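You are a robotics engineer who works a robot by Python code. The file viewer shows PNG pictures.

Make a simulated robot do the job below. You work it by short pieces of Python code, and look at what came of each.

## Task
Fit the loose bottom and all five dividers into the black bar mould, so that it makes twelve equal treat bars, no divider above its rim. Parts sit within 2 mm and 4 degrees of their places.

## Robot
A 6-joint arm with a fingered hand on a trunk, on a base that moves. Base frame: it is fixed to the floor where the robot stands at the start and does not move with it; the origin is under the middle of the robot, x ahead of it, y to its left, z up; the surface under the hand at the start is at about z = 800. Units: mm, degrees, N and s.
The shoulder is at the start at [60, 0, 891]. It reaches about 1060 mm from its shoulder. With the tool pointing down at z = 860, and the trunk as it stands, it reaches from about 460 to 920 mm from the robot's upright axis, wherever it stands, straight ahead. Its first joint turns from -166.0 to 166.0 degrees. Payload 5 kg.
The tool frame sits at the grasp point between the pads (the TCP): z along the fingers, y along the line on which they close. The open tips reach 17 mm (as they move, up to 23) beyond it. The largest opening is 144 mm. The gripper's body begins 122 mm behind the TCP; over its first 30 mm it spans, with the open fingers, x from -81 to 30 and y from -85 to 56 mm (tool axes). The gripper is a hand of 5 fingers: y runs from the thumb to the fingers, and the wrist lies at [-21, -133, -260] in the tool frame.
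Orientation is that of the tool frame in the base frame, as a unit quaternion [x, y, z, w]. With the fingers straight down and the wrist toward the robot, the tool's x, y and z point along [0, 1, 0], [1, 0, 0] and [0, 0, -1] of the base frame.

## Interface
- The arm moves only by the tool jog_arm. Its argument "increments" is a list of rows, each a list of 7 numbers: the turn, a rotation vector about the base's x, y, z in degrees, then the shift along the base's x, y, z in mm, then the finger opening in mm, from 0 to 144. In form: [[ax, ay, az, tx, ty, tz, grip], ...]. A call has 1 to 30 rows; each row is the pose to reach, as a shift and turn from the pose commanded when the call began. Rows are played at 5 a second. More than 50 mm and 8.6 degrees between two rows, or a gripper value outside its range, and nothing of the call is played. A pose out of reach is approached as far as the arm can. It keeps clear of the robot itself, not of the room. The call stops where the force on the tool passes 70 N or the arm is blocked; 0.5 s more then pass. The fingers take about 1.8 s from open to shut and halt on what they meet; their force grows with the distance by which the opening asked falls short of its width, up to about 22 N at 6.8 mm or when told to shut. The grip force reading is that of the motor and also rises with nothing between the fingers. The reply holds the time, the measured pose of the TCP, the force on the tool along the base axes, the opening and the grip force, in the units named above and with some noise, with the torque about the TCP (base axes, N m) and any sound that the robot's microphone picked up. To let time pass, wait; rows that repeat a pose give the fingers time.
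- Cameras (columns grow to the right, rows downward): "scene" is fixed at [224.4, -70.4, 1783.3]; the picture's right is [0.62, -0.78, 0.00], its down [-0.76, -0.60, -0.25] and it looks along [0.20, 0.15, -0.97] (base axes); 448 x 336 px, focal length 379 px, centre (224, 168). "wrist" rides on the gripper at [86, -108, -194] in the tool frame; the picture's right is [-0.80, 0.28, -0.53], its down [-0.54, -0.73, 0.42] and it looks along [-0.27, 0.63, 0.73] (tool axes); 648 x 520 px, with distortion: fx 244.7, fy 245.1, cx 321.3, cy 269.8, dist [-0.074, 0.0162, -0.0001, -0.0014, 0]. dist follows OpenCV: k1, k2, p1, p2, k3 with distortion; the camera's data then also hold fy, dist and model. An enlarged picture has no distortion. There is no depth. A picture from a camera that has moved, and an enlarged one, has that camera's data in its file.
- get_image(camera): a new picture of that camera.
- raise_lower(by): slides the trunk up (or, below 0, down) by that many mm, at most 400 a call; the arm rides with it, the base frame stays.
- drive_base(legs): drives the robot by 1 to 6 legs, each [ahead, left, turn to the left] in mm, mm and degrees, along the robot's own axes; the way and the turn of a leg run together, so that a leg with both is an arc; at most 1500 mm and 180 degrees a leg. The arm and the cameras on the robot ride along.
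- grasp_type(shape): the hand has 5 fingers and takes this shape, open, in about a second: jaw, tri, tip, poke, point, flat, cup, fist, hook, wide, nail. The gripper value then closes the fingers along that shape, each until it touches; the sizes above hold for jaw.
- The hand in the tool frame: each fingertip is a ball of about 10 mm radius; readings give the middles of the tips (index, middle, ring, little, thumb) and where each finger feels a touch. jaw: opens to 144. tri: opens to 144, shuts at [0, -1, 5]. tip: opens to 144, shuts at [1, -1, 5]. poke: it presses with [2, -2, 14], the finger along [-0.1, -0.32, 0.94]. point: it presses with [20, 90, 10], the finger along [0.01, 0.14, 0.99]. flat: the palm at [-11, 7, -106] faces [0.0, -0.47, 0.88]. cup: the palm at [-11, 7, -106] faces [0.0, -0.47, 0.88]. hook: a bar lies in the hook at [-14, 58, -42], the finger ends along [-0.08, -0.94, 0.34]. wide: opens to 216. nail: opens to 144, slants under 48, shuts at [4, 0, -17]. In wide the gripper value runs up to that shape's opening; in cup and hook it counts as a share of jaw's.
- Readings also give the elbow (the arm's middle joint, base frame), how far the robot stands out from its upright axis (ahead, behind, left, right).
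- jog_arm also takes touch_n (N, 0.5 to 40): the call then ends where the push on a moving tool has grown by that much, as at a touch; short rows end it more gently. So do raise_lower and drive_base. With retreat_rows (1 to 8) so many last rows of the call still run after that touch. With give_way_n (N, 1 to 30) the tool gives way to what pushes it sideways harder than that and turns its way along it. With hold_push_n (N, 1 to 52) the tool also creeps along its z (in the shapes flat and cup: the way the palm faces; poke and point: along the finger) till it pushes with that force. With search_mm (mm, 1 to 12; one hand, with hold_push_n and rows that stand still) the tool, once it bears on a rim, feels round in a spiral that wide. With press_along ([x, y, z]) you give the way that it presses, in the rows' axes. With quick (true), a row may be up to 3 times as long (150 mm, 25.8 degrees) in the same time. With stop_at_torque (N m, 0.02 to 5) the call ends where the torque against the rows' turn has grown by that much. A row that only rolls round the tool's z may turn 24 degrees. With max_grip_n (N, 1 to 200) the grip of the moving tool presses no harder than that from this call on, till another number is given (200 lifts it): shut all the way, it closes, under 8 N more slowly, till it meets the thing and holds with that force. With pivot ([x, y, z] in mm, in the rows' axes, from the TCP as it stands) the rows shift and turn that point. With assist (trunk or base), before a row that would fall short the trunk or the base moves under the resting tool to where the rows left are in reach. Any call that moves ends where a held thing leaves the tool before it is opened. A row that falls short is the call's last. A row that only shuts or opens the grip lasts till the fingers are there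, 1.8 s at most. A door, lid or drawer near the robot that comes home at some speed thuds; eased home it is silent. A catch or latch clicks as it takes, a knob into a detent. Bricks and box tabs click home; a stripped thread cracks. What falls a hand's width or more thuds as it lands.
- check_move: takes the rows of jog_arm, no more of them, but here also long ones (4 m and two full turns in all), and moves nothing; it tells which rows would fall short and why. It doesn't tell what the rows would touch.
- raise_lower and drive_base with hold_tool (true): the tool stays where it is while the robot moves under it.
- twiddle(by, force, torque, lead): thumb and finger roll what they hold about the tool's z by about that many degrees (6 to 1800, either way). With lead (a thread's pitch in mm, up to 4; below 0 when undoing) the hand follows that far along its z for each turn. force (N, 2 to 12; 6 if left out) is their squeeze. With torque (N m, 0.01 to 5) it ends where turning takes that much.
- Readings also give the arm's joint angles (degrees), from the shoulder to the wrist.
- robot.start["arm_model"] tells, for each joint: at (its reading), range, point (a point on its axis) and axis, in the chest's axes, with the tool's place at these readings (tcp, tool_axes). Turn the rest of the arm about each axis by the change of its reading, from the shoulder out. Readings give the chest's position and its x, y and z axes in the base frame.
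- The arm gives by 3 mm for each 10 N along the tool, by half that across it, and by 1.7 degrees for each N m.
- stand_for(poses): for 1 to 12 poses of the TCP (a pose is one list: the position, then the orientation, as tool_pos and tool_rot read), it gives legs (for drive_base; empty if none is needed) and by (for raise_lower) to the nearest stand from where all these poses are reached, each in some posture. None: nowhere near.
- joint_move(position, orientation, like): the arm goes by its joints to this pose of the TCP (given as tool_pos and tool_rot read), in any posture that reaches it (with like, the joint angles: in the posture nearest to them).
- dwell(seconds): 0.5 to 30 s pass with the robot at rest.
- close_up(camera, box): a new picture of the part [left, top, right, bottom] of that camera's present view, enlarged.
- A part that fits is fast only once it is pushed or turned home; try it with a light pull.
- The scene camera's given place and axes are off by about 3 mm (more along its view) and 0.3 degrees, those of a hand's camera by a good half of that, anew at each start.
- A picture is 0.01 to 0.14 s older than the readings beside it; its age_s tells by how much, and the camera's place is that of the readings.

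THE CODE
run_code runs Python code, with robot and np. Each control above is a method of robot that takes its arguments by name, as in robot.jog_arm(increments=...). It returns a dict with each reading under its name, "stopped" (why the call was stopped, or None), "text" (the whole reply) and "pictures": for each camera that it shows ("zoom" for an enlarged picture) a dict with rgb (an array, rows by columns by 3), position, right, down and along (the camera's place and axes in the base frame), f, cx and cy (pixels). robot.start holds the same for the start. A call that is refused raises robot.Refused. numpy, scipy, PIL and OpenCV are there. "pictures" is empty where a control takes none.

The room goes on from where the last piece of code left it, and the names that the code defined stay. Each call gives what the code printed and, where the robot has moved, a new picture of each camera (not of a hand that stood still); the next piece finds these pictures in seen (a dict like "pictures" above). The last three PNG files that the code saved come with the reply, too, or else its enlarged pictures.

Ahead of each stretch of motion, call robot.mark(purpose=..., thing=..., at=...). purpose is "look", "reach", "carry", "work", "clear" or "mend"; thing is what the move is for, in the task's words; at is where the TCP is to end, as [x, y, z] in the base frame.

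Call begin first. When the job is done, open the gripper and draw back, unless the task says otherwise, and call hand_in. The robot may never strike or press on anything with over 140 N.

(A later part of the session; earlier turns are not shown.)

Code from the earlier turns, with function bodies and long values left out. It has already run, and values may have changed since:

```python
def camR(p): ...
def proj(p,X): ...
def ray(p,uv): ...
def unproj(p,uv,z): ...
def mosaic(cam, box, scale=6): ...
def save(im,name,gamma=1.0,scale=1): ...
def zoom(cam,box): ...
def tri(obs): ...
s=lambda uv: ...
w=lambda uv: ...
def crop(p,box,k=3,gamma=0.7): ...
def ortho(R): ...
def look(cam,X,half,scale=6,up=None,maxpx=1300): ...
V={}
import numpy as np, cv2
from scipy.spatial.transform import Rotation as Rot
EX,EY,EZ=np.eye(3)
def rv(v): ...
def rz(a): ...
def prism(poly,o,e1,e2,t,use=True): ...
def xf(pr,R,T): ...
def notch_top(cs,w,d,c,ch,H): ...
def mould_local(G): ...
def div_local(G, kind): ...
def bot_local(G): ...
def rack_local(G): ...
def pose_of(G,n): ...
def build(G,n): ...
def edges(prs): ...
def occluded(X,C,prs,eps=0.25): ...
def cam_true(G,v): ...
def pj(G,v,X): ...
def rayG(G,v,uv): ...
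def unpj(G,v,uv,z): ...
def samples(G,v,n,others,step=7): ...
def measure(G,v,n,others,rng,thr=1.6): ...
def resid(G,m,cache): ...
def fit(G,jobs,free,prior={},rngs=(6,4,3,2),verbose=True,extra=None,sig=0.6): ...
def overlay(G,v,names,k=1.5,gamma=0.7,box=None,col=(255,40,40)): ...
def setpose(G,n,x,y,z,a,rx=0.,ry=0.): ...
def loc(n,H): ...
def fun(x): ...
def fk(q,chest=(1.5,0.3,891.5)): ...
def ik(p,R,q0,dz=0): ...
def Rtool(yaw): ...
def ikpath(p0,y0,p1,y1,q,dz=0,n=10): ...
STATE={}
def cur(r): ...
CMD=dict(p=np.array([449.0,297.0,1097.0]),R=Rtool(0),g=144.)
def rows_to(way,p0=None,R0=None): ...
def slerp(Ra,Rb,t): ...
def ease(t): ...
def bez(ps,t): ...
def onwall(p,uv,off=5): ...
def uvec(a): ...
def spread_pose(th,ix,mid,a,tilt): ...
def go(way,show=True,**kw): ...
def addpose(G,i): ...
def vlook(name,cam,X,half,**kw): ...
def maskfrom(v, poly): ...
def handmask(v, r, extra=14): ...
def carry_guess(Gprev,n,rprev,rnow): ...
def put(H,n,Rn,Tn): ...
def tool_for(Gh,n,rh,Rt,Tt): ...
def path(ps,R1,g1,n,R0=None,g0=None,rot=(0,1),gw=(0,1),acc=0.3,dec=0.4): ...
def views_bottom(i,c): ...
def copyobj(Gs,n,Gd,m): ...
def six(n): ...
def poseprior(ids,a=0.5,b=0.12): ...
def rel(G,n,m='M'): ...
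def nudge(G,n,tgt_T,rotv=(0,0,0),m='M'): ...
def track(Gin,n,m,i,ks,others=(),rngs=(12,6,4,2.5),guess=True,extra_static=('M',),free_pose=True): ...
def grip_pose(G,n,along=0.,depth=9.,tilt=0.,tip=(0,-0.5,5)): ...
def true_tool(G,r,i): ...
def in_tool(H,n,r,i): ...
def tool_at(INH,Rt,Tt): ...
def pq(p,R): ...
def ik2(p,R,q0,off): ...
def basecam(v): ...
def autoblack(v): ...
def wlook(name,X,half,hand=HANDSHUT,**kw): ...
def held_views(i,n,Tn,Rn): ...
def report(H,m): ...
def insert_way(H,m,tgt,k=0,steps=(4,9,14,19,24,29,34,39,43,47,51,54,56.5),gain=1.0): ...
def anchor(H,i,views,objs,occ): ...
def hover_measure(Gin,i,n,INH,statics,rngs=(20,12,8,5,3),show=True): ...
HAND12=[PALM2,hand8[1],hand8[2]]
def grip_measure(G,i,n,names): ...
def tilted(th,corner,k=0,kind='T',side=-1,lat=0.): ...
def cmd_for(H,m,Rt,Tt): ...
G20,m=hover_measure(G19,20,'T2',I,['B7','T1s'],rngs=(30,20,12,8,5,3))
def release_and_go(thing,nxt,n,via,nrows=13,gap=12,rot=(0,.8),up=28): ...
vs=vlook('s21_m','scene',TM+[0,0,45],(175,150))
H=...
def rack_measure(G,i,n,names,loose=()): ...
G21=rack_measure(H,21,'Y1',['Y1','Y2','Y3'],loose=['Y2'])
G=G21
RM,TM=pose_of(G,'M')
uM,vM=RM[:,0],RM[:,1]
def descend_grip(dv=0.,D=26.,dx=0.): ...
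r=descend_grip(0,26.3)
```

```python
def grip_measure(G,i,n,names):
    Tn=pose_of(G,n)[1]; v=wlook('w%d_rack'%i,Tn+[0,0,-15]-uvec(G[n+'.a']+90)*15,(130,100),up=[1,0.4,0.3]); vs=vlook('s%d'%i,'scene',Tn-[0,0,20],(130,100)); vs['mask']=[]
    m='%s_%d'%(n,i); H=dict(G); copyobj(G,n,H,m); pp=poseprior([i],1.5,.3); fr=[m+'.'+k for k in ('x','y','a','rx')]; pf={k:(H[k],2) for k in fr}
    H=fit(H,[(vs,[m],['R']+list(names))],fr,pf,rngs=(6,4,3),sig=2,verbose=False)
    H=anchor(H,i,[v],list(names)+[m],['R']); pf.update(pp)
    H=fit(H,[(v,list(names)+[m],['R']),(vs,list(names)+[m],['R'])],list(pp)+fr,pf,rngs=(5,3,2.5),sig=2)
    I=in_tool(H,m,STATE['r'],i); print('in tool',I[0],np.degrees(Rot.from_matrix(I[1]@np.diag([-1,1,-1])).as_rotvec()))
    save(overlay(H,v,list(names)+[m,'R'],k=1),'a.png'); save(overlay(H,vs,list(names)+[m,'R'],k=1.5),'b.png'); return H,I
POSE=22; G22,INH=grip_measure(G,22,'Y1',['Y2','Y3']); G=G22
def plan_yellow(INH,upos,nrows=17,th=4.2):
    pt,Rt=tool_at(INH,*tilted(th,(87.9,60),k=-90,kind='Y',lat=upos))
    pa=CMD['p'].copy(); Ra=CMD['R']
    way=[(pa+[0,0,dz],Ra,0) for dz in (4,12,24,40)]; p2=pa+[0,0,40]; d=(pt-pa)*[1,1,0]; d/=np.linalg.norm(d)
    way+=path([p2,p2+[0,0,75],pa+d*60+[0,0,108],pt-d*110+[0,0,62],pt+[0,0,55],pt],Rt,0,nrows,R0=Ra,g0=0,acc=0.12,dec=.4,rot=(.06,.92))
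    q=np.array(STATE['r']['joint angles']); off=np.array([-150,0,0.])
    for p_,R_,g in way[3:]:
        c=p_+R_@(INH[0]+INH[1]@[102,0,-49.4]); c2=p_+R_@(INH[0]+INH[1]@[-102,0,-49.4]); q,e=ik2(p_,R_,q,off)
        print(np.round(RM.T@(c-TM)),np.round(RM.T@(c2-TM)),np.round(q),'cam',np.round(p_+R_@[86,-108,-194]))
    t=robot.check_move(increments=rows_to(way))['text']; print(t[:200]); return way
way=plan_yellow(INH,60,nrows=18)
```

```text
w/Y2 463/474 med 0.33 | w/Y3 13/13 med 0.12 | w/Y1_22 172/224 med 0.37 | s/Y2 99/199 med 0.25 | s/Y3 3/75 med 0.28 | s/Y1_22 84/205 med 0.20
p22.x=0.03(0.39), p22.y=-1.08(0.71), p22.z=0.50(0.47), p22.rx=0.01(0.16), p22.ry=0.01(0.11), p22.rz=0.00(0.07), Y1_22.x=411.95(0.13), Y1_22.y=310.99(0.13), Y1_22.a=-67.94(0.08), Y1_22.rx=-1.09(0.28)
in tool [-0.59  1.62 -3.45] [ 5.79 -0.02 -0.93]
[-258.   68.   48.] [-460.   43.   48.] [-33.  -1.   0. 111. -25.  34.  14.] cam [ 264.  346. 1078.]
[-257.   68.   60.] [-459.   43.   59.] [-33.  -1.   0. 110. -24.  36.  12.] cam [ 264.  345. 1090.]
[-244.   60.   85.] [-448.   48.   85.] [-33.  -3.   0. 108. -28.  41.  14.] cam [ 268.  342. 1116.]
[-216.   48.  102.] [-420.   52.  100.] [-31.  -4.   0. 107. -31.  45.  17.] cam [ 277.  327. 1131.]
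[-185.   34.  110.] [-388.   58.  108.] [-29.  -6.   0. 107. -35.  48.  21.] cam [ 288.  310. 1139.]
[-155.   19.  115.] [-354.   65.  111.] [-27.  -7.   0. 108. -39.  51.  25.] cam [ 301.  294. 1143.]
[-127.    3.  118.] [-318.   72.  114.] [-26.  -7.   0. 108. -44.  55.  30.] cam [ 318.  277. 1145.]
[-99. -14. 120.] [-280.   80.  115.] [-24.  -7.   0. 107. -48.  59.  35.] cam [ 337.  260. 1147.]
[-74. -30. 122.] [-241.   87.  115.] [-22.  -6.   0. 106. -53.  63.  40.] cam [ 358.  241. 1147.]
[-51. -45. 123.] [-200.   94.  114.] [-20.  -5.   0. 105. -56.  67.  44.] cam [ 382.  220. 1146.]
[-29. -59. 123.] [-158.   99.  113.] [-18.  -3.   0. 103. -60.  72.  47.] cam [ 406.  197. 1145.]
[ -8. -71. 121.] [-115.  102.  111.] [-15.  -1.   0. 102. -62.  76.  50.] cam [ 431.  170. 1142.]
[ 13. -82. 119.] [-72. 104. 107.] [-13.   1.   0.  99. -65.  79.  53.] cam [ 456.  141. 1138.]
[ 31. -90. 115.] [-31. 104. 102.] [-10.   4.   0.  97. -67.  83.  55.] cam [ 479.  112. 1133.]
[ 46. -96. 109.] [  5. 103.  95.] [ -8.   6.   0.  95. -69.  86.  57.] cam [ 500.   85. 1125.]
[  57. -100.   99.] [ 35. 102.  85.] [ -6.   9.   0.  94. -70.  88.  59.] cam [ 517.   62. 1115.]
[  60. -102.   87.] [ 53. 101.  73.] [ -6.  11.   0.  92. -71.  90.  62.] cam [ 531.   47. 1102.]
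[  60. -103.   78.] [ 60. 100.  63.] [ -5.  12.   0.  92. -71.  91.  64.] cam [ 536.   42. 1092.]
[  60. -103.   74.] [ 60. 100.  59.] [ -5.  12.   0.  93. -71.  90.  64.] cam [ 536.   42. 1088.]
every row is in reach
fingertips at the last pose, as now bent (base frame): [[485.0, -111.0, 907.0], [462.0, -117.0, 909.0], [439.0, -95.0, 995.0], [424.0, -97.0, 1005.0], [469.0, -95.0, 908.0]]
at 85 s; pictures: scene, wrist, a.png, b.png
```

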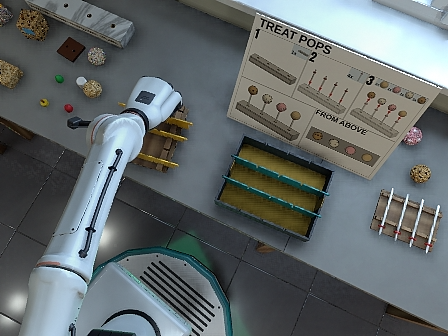

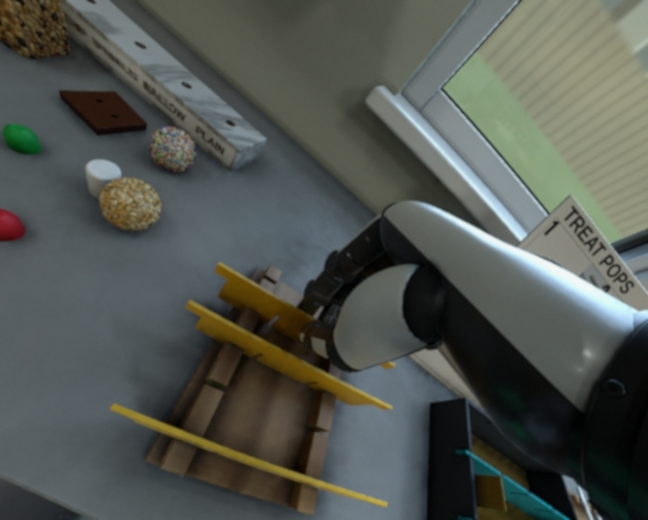

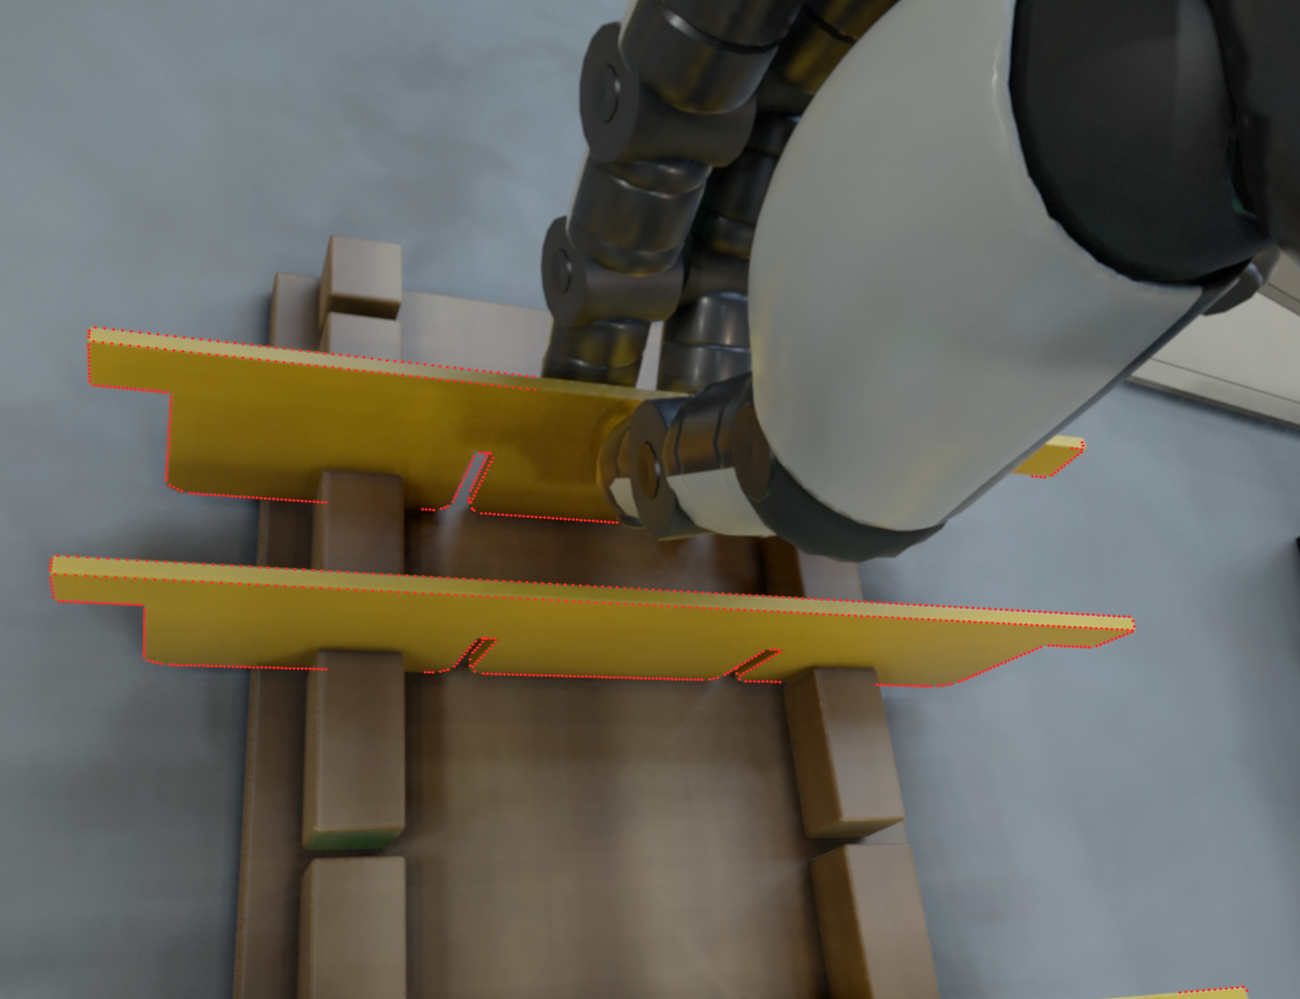

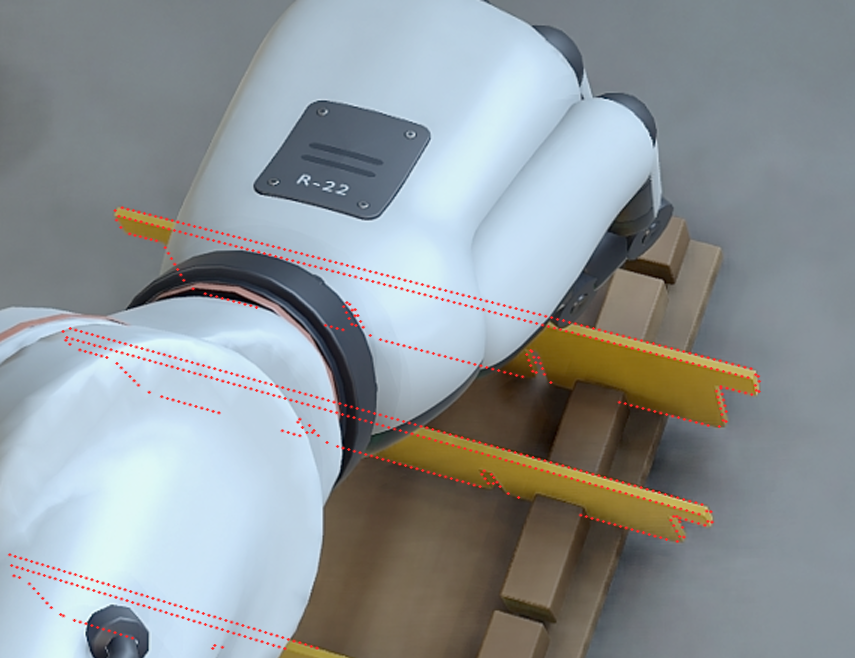

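```python
robot.mark(purpose='carry',thing='first yellow divider',at=[float(x) for x in tool_at(INH,RM@rz(-90),TM+uM*60+[0,0,55.5])[0]])
r=go(way+[way[-1]])
```

```text
clock: 90.1
tool_pos: [472.2, -105.9, 912.2]
tool_rot: [0.99, 0.126, -0.03, 0.055]
ft_force: [-0.6, -0.3, -1.4]
torque: [-0.06, 0.01, 0.03]
finger_gap: 0.1
gripper_force: 22.0
shape: tri
fingertips: [[12.6, 8.0, 4.7], [-12.8, 9.2, 4.5], [-36.0, -6.6, -93.0], [-51.4, -7.0, -100.1], [0.2, -10.5, 2.9]]
touch: [[11.7, 0.6, 5.3], [-12.7, 0.9, 4.7], -, -, [0.3, -2.5, 4.4]]
joint angles: [-5.2, 12.1, 0.0, 92.9, -71.2, 90.5, 64.1]
elbow: [22.5, 11.1, 1225.9]
joints allow a turn about the tool's z of: [60.0, -180.0]
trunk travel left (down, up): [-300.0, 290.0]
robot x, y, heading: [-153.4, -4.0, 0.1]
stands out: [701.0, 319.0, 319.0, 319.0]
chest position: [-147.5, -0.9, 890.7]
chest axes: [[1.0, -0.0001, -0.001], [0.0001, 1.0, -0.0004], [0.001, 0.0004, 1.0]]
stopped: None | pos err [-0.25 -0.12 -0.72] rot err [ 0.    0.07 -0.23]
at 90 s; pictures: scene, wrist
```

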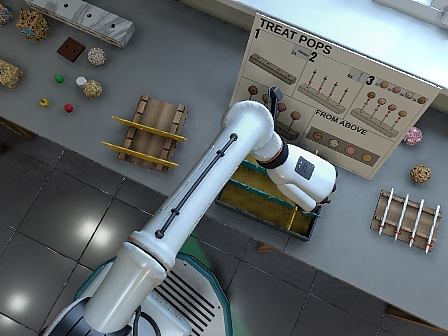

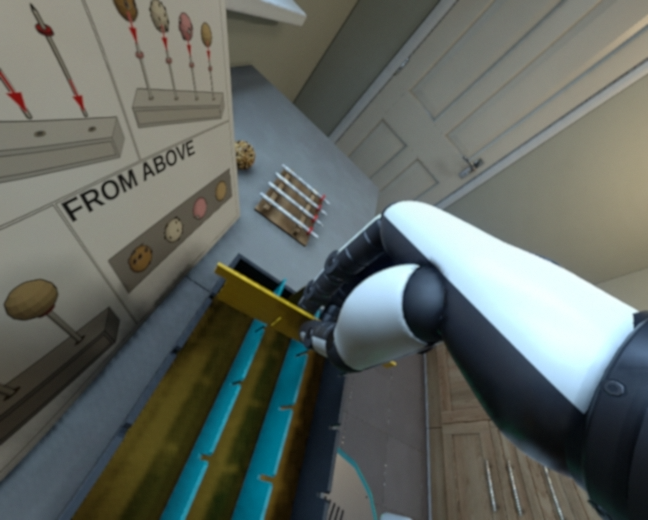

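```python
def inh(H,m,i):
    I=in_tool(H,m,STATE['r'],i); print('in tool',I[0],np.degrees(Rot.from_matrix(I[1]@np.diag([-1,1,-1])).as_rotvec())); return I
POSE=23; G23,m=hover_measure(G,23,'Y1',INH,['B7','T1s','T2s'],rngs=(25,15,10,6,4,3)); I=inh(G23,m,23)
```

```text
w/Y1_23 251/253 med 0.39 | w/M 379/437 med 0.31 | w/Y1_23 46/48 med 0.33 | w/M 174/190 med 0.40 | s/Y1_23 76/229 med 0.77 | s/M 522/893 med 0.18
Y1_23.x=473.60(0.19), Y1_23.y=-107.09(0.31), Y1_23.z=117.76(0.46), Y1_23.a=-164.04(0.19), Y1_23.rx=-0.75(0.20), Y1_23.ry=-4.27(0.31), p23.x=1.28(0.40), p23.y=-1.63(0.40), p23.z=0.61(0.35), p23.rx=0.18(0.10), p23.ry=0.05(0.08), p23.rz=-0.07(0.04)
Y1_23 top centre (u,v,z) [ 60.32   3.43 117.76] turn about (u,v,z) [-4.27  0.73  0.51]
    low corner - [58.87 88.93 61.85]
    low corner + [ 60.55 -89.45  75.17]
    ear - [59.29 95.63 97.83]
    ear + [ 61.03 -90.72 111.75]
true tool - reading (u,v,z) [1.22 0.63 0.22]  true - commanded [ 1.27  0.36 -0.5 ]
in tool [-0.04  0.89 -6.03] [ 6.27  0.01 -1.75]
at 90 s; pictures: a.png, b.png, c.png
```

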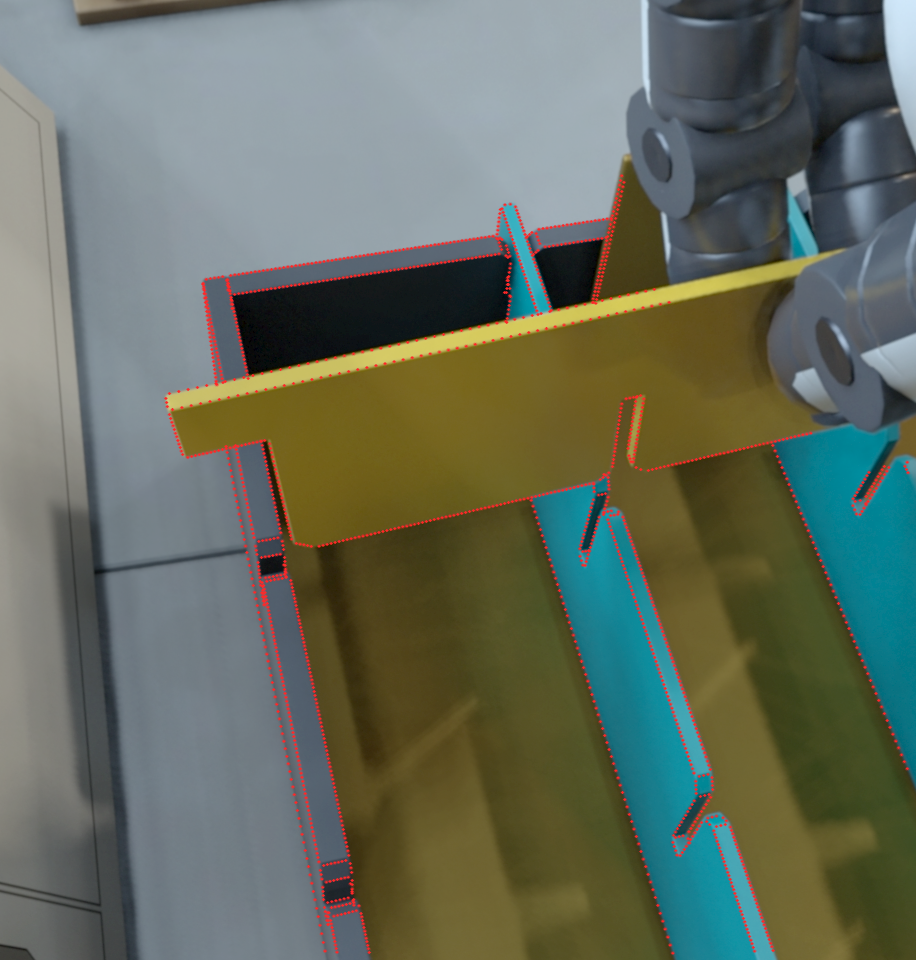

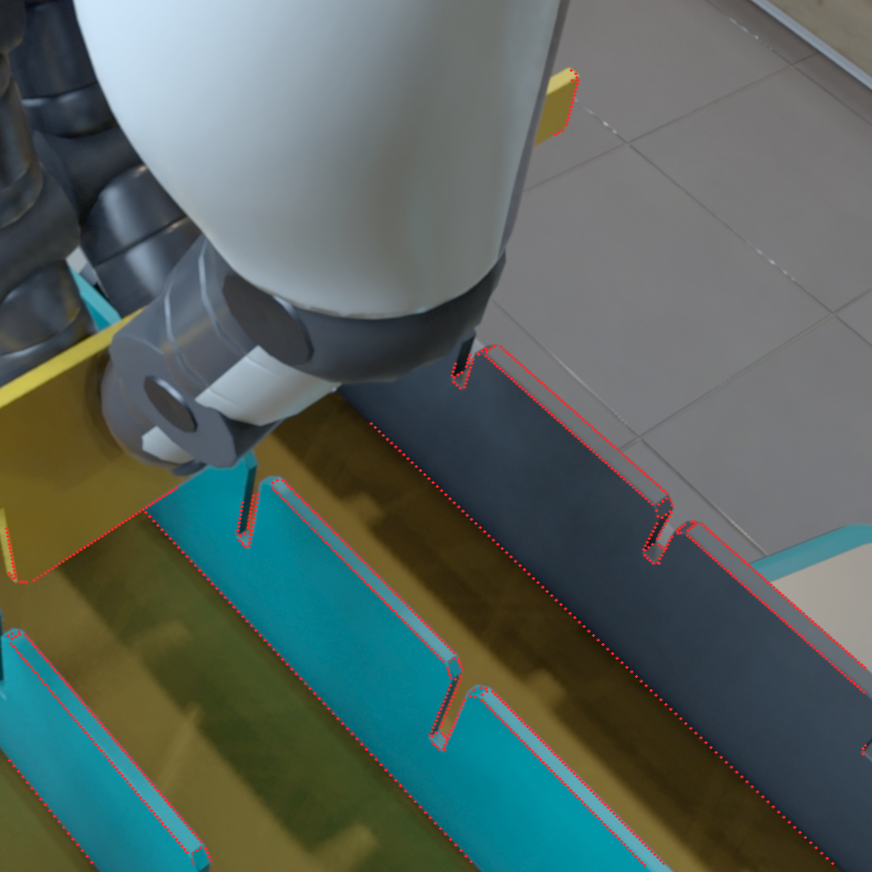

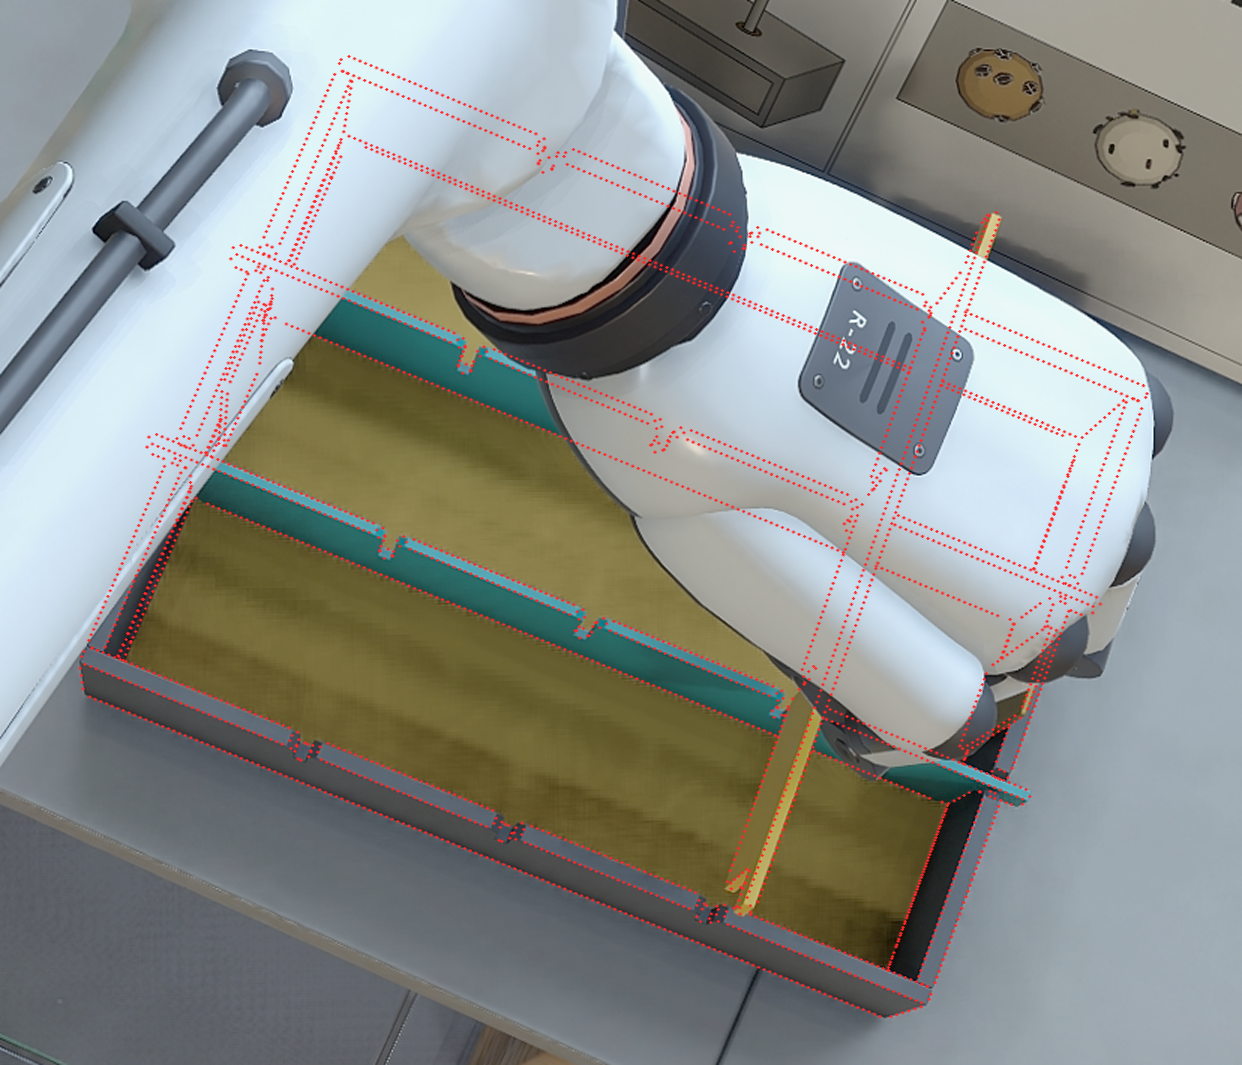

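```python
v=V['s23']
a1=np.hstack([crop(v,(460,440,570,640),5,.6),overlay(G23,v,[m,'M','T2s'],k=5,gamma=.6,box=(460,440,570,640))])
a2=np.hstack([crop(v,(630,125,690,190),8,.6),overlay(G23,v,[m],k=8,gamma=.6,box=(630,125,690,190))])
save(a1,'a.png'); save(a2,'b.png')
```

```text
at 90 s; pictures: a.png, b.png
```

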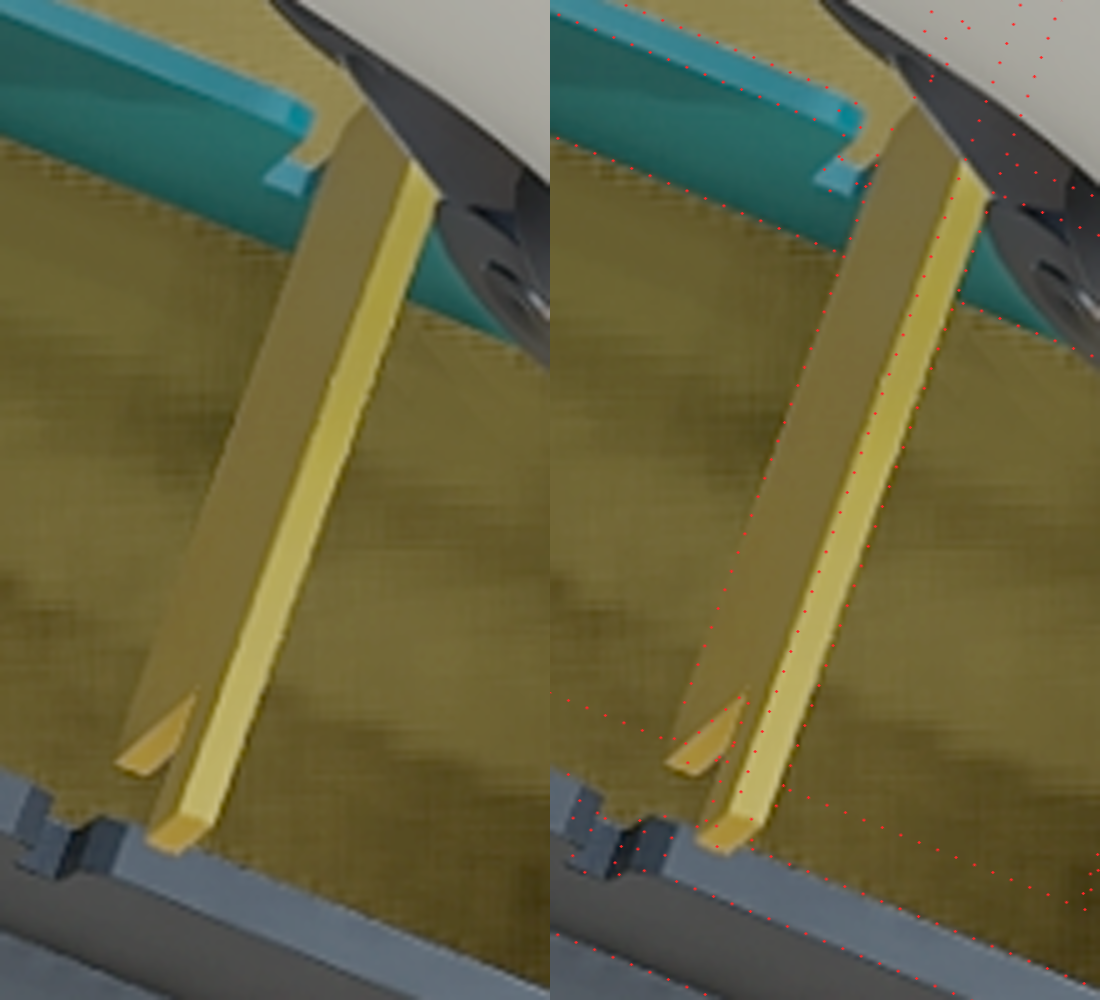

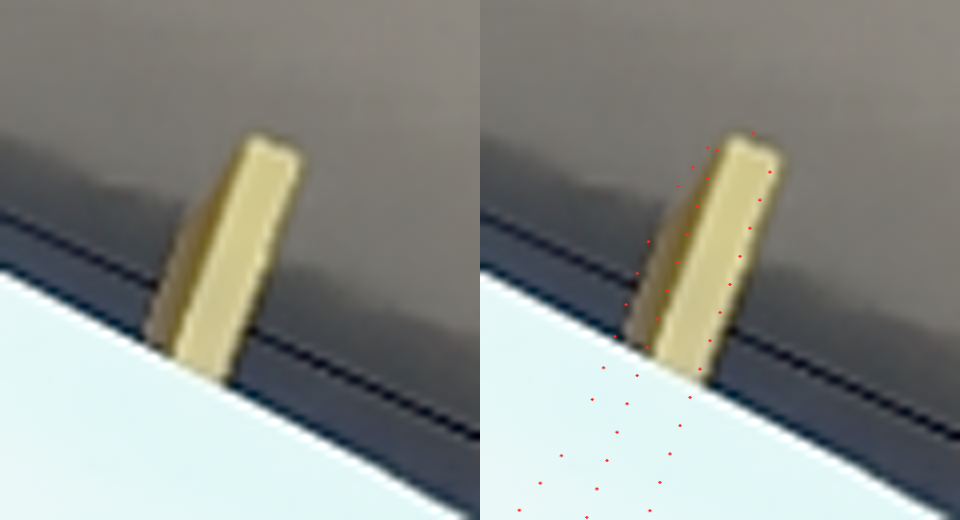

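```python
def refit(H,m,i,statics,ws=4):
    ks=['w%d_l'%i,'w%d_r'%i,'s%d'%i]; pp=poseprior([i],1.5,.3); sB=[s_ for s_ in statics if s_[0]=='B']; sD=[s_ for s_ in statics if s_[0]!='B']
    H=fit(H,[(V[k],[m,'M']+sD,sB) for k in ks[:2]]+[(V[ks[2]],[m],['M']+statics)]*ws,six(m)+list(pp),pp,rngs=(4,3,3,2.5),sig=2); report(H,m); return H
G23=refit(G23,m,23,['B7','T1s','T2s']); I=inh(G23,m,23)
a1=overlay(G23,v,[m,'M','T2s'],k=5,gamma=.6,box=(460,440,570,640)); a2=overlay(G23,v,[m],k=8,gamma=.6,box=(630,100,690,225))
save(np.hstack([a1,a2]),'a.png'); save(overlay(G23,V['w23_l'],[m,'M','T1s','T2s'],k=2,gamma=.6,box=(140,260,720,620)),'b.png')
```

```text
w/Y1_23 248/252 med 0.48 | w/M 375/438 med 0.57 | w/T1s 305/313 med 0.38 | w/T2s 79/79 med 0.27 | w/Y1_23 46/48 med 0.28 | w/M 173/190 med 0.48 | w/T1s 108/111 med 0.42 | w/T2s 274/282 med 0.43 | s/Y1_23 74/229 med 0.31 | s/Y1_23 74/229 med 0.31 | s/Y1_23 74/229 med 0.31 | s/Y1_23 74/229 med 0.31
Y1_23.x=473.58(0.12), Y1_23.y=-107.30(0.14), Y1_23.z=116.93(0.25), Y1_23.a=-164.27(0.09), Y1_23.rx=-0.67(0.15), Y1_23.ry=-4.69(0.18), p23.x=1.05(0.26), p23.y=-0.68(0.35), p23.z=0.34(0.26), p23.rx=0.02(0.08), p23.ry=0.03(0.05), p23.rz=0.00(0.03)
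Y1_23 top centre (u,v,z) [ 60.51   3.36 116.93] turn about (u,v,z) [-4.69  0.66  0.28]
    low corner - [59.47 88.46 60.4 ]
    low corner + [ 60.44 -89.82  75.02]
    ear - [59.86 95.42 96.34]
    ear + [ 60.87 -90.83 111.61]
in tool [-0.16  1.39 -5.04] [ 6.36 -0.39 -1.48]
at 90 s; pictures: a.png, b.png
```

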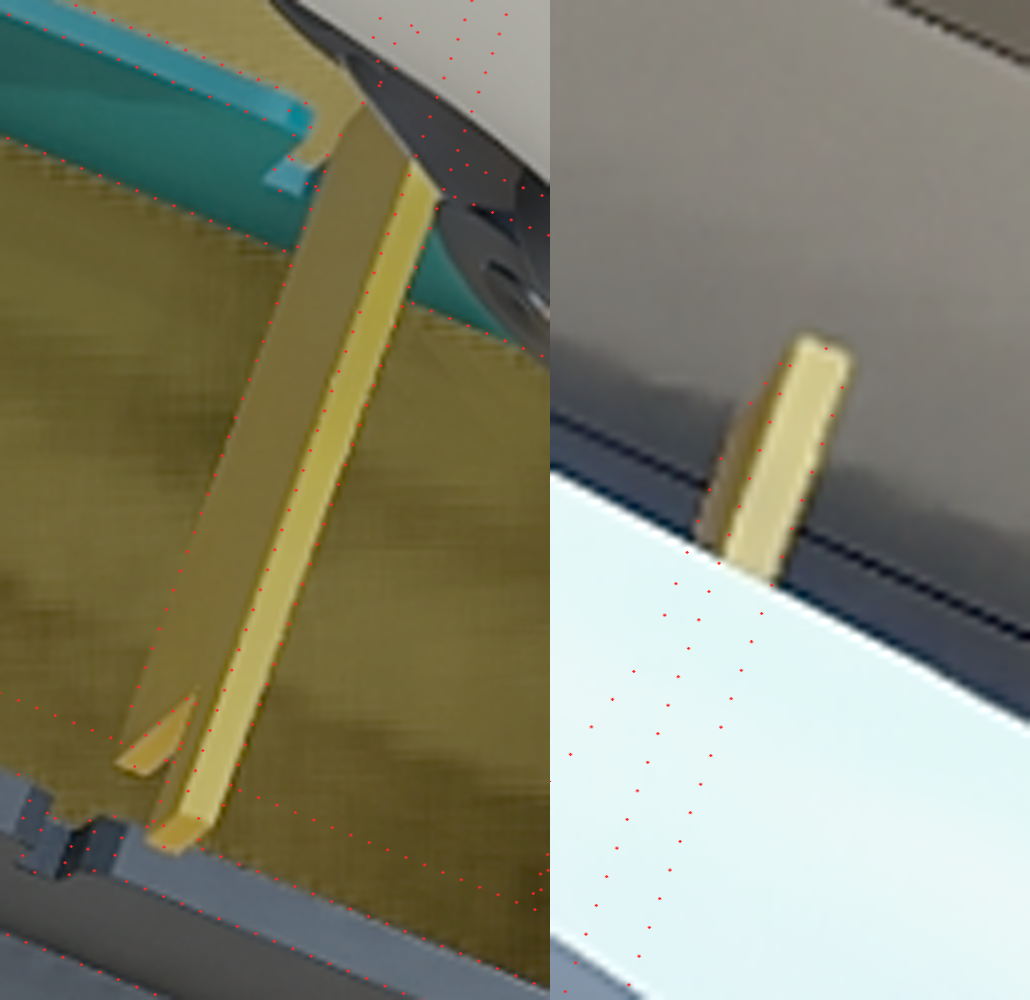

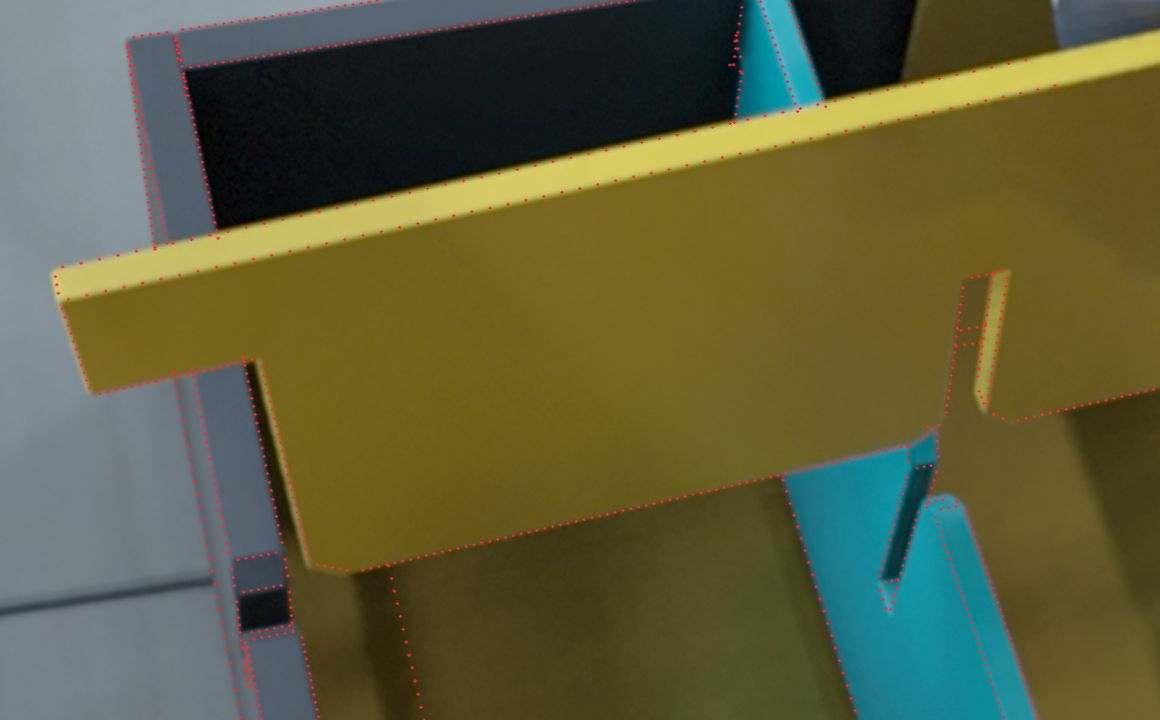

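```python
YSEQ=[(4.4,88.1,57.5),(4.2,88.0,53.5),(4.2,88,49.5),(4.2,88,45.5),(4.2,88,41.5),(4.2,88.2,37.5),(4.1,89.2,35.5),(3.6,90.6,35),(2.6,91.2,34.7),(1.4,91.3,34.3),(0.4,91.0,33.5),(0,90.0,31.5),(0,89.6,28),(0,89.5,23),(0,89.5,18),(0,89.5,13),(0,89.5,9),(0,89.5,5.5),(0,89.5,3.3)]
def insert_yellow(H,m,lat,seq=YSEQ,tn=6.5):
    way=[cmd_for(H,m,*tilted(th,(cu,cz),k=-90,kind='Y',lat=lat))+(0,) for th,cu,cz in seq]
    t=robot.check_move(increments=rows_to(way))['text']; print(t[:22])
    r=go(way,touch_n=tn); print('force u,v,z',RM.T@np.array(r['ft_force'])); return r
r=insert_yellow(G23,m,60.3)
```

```text
every row is in reach

clock: 94.2
tool_pos: [468.8, -105.3, 851.4]
tool_rot: [0.991, 0.122, 0.011, 0.051]
ft_force: [1.6, -0.7, 5.1]
torque: [-0.01, -0.04, -0.03]
finger_gap: 0.0
gripper_force: 21.9
shape: tri
fingertips: [[12.6, 8.0, 4.7], [-12.8, 9.2, 4.5], [-36.0, -6.6, -93.0], [-51.4, -7.0, -100.1], [0.2, -10.5, 2.9]]
touch: [[11.0, 1.3, 4.5], [-13.3, 1.4, 4.2], -, -, [0.4, -1.6, 4.1]]
joint angles: [-5.0, 11.2, 0.0, 103.3, -69.4, 77.8, 79.7]
elbow: [18.5, 7.0, 1230.5]
joints allow a turn about the tool's z of: [160.0, -60.0]
trunk travel left (down, up): [-300.0, 290.0]
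robot x, y, heading: [-153.4, -4.0, 0.1]
stands out: [682.0, 319.0, 319.0, 319.0]
chest position: [-147.7, -0.9, 890.8]
chest axes: [[1.0, 0.0, -0.0007], [0.0, 1.0, -0.0004], [0.0007, 0.0004, 1.0]]
stopped: None | pos err [-0.81  1.09  2.78] rot err [ 0.45  0.14 -0.15]
force u,v,z [1.1  1.36 5.1 ]
at 94 s; pictures: scene, wrist
```

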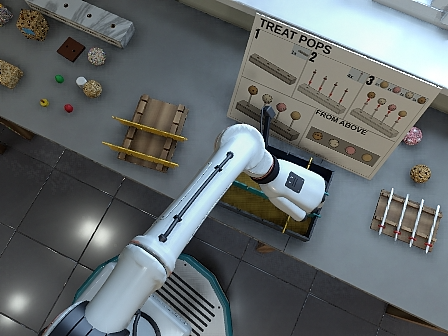

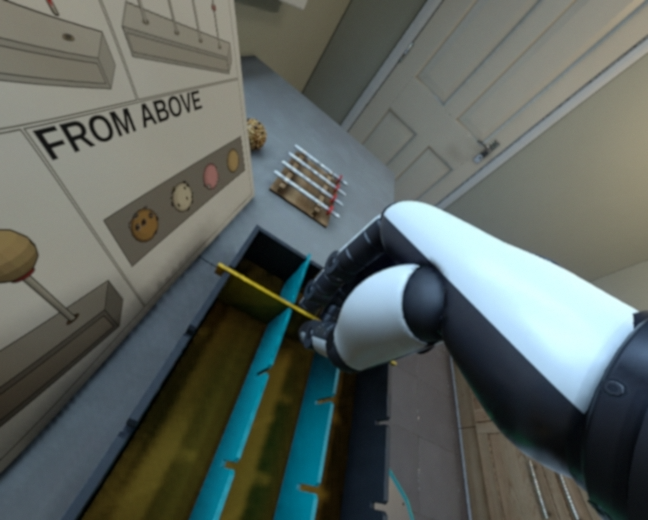

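```python
POSE=24; G24,m=hover_measure(G23,24,'Y1',I,['B7','T1s','T2s'],rngs=(25,15,10,6,4,3)); G24=refit(G24,m,24,['B7','T1s','T2s']); I=inh(G24,m,24)
```

```text
w/Y1_24 139/154 med 0.51 | w/M 501/607 med 0.38 | w/Y1_24 7/8 med 0.41 | w/M 172/182 med 0.52 | s/Y1_24 61/164 med 0.54 | s/M 663/897 med 0.24
Y1_24.x=470.67(0.24), Y1_24.y=-108.29(0.32), Y1_24.z=54.34(0.49), Y1_24.a=-165.01(0.21), Y1_24.rx=-0.44(0.49), Y1_24.ry=-0.67(0.32), p24.x=-0.74(0.29), p24.y=-1.10(0.28), p24.z=-0.01(0.31), p24.rx=0.30(0.09), p24.ry=0.05(0.07), p24.rz=-0.02(0.04)
Y1_24 top centre (u,v,z) [60.69  0.28 54.34] turn about (u,v,z) [-0.67  0.45 -0.46]
    low corner - [61.02 89.14  3.9 ]
    low corner + [ 59.59 -89.73   6.  ]
    ear - [61.34 93.56 40.23]
    ear + [ 59.85 -93.3   42.43]
true tool - reading (u,v,z) [-0.13 -0.95 -0.71]  true - commanded [-1.4  -1.43  2.07]
w/Y1_24 140/154 med 0.49 | w/M 503/607 med 0.37 | w/T1s 223/426 med 0.87 | w/T2s 19/19 med 1.27 | w/Y1_24 8/9 med 0.33 | w/M 172/182 med 0.55 | w/T1s 82/183 med 0.73 | w/T2s 217/268 med 1.21 | s/Y1_24 60/162 med 0.43 | s/Y1_24 60/162 med 0.43 | s/Y1_24 60/162 med 0.43 | s/Y1_24 60/162 med 0.43
Y1_24.x=470.69(0.15), Y1_24.y=-108.31(0.19), Y1_24.z=54.26(0.30), Y1_24.a=-165.08(0.10), Y1_24.rx=-0.39(0.29), Y1_24.ry=-0.71(0.18), p24.x=-0.87(0.19), p24.y=-1.26(0.23), p24.z=0.08(0.20), p24.rx=0.34(0.07), p24.ry=0.02(0.05), p24.rz=-0.02(0.03)
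Y1_24 top centre (u,v,z) [60.72  0.3  54.26] turn about (u,v,z) [-0.71  0.39 -0.53]
    low corner - [61.2  89.12  3.76]
    low corner + [ 59.56 -89.74   5.98]
    ear - [61.48 93.57 40.1 ]
    ear + [ 59.77 -93.29  42.41]
in tool [ 2.13  3.87 -3.98] [ 6.01 -1.27 -0.94]
at 94 s; pictures: a.png, b.png, c.png
```

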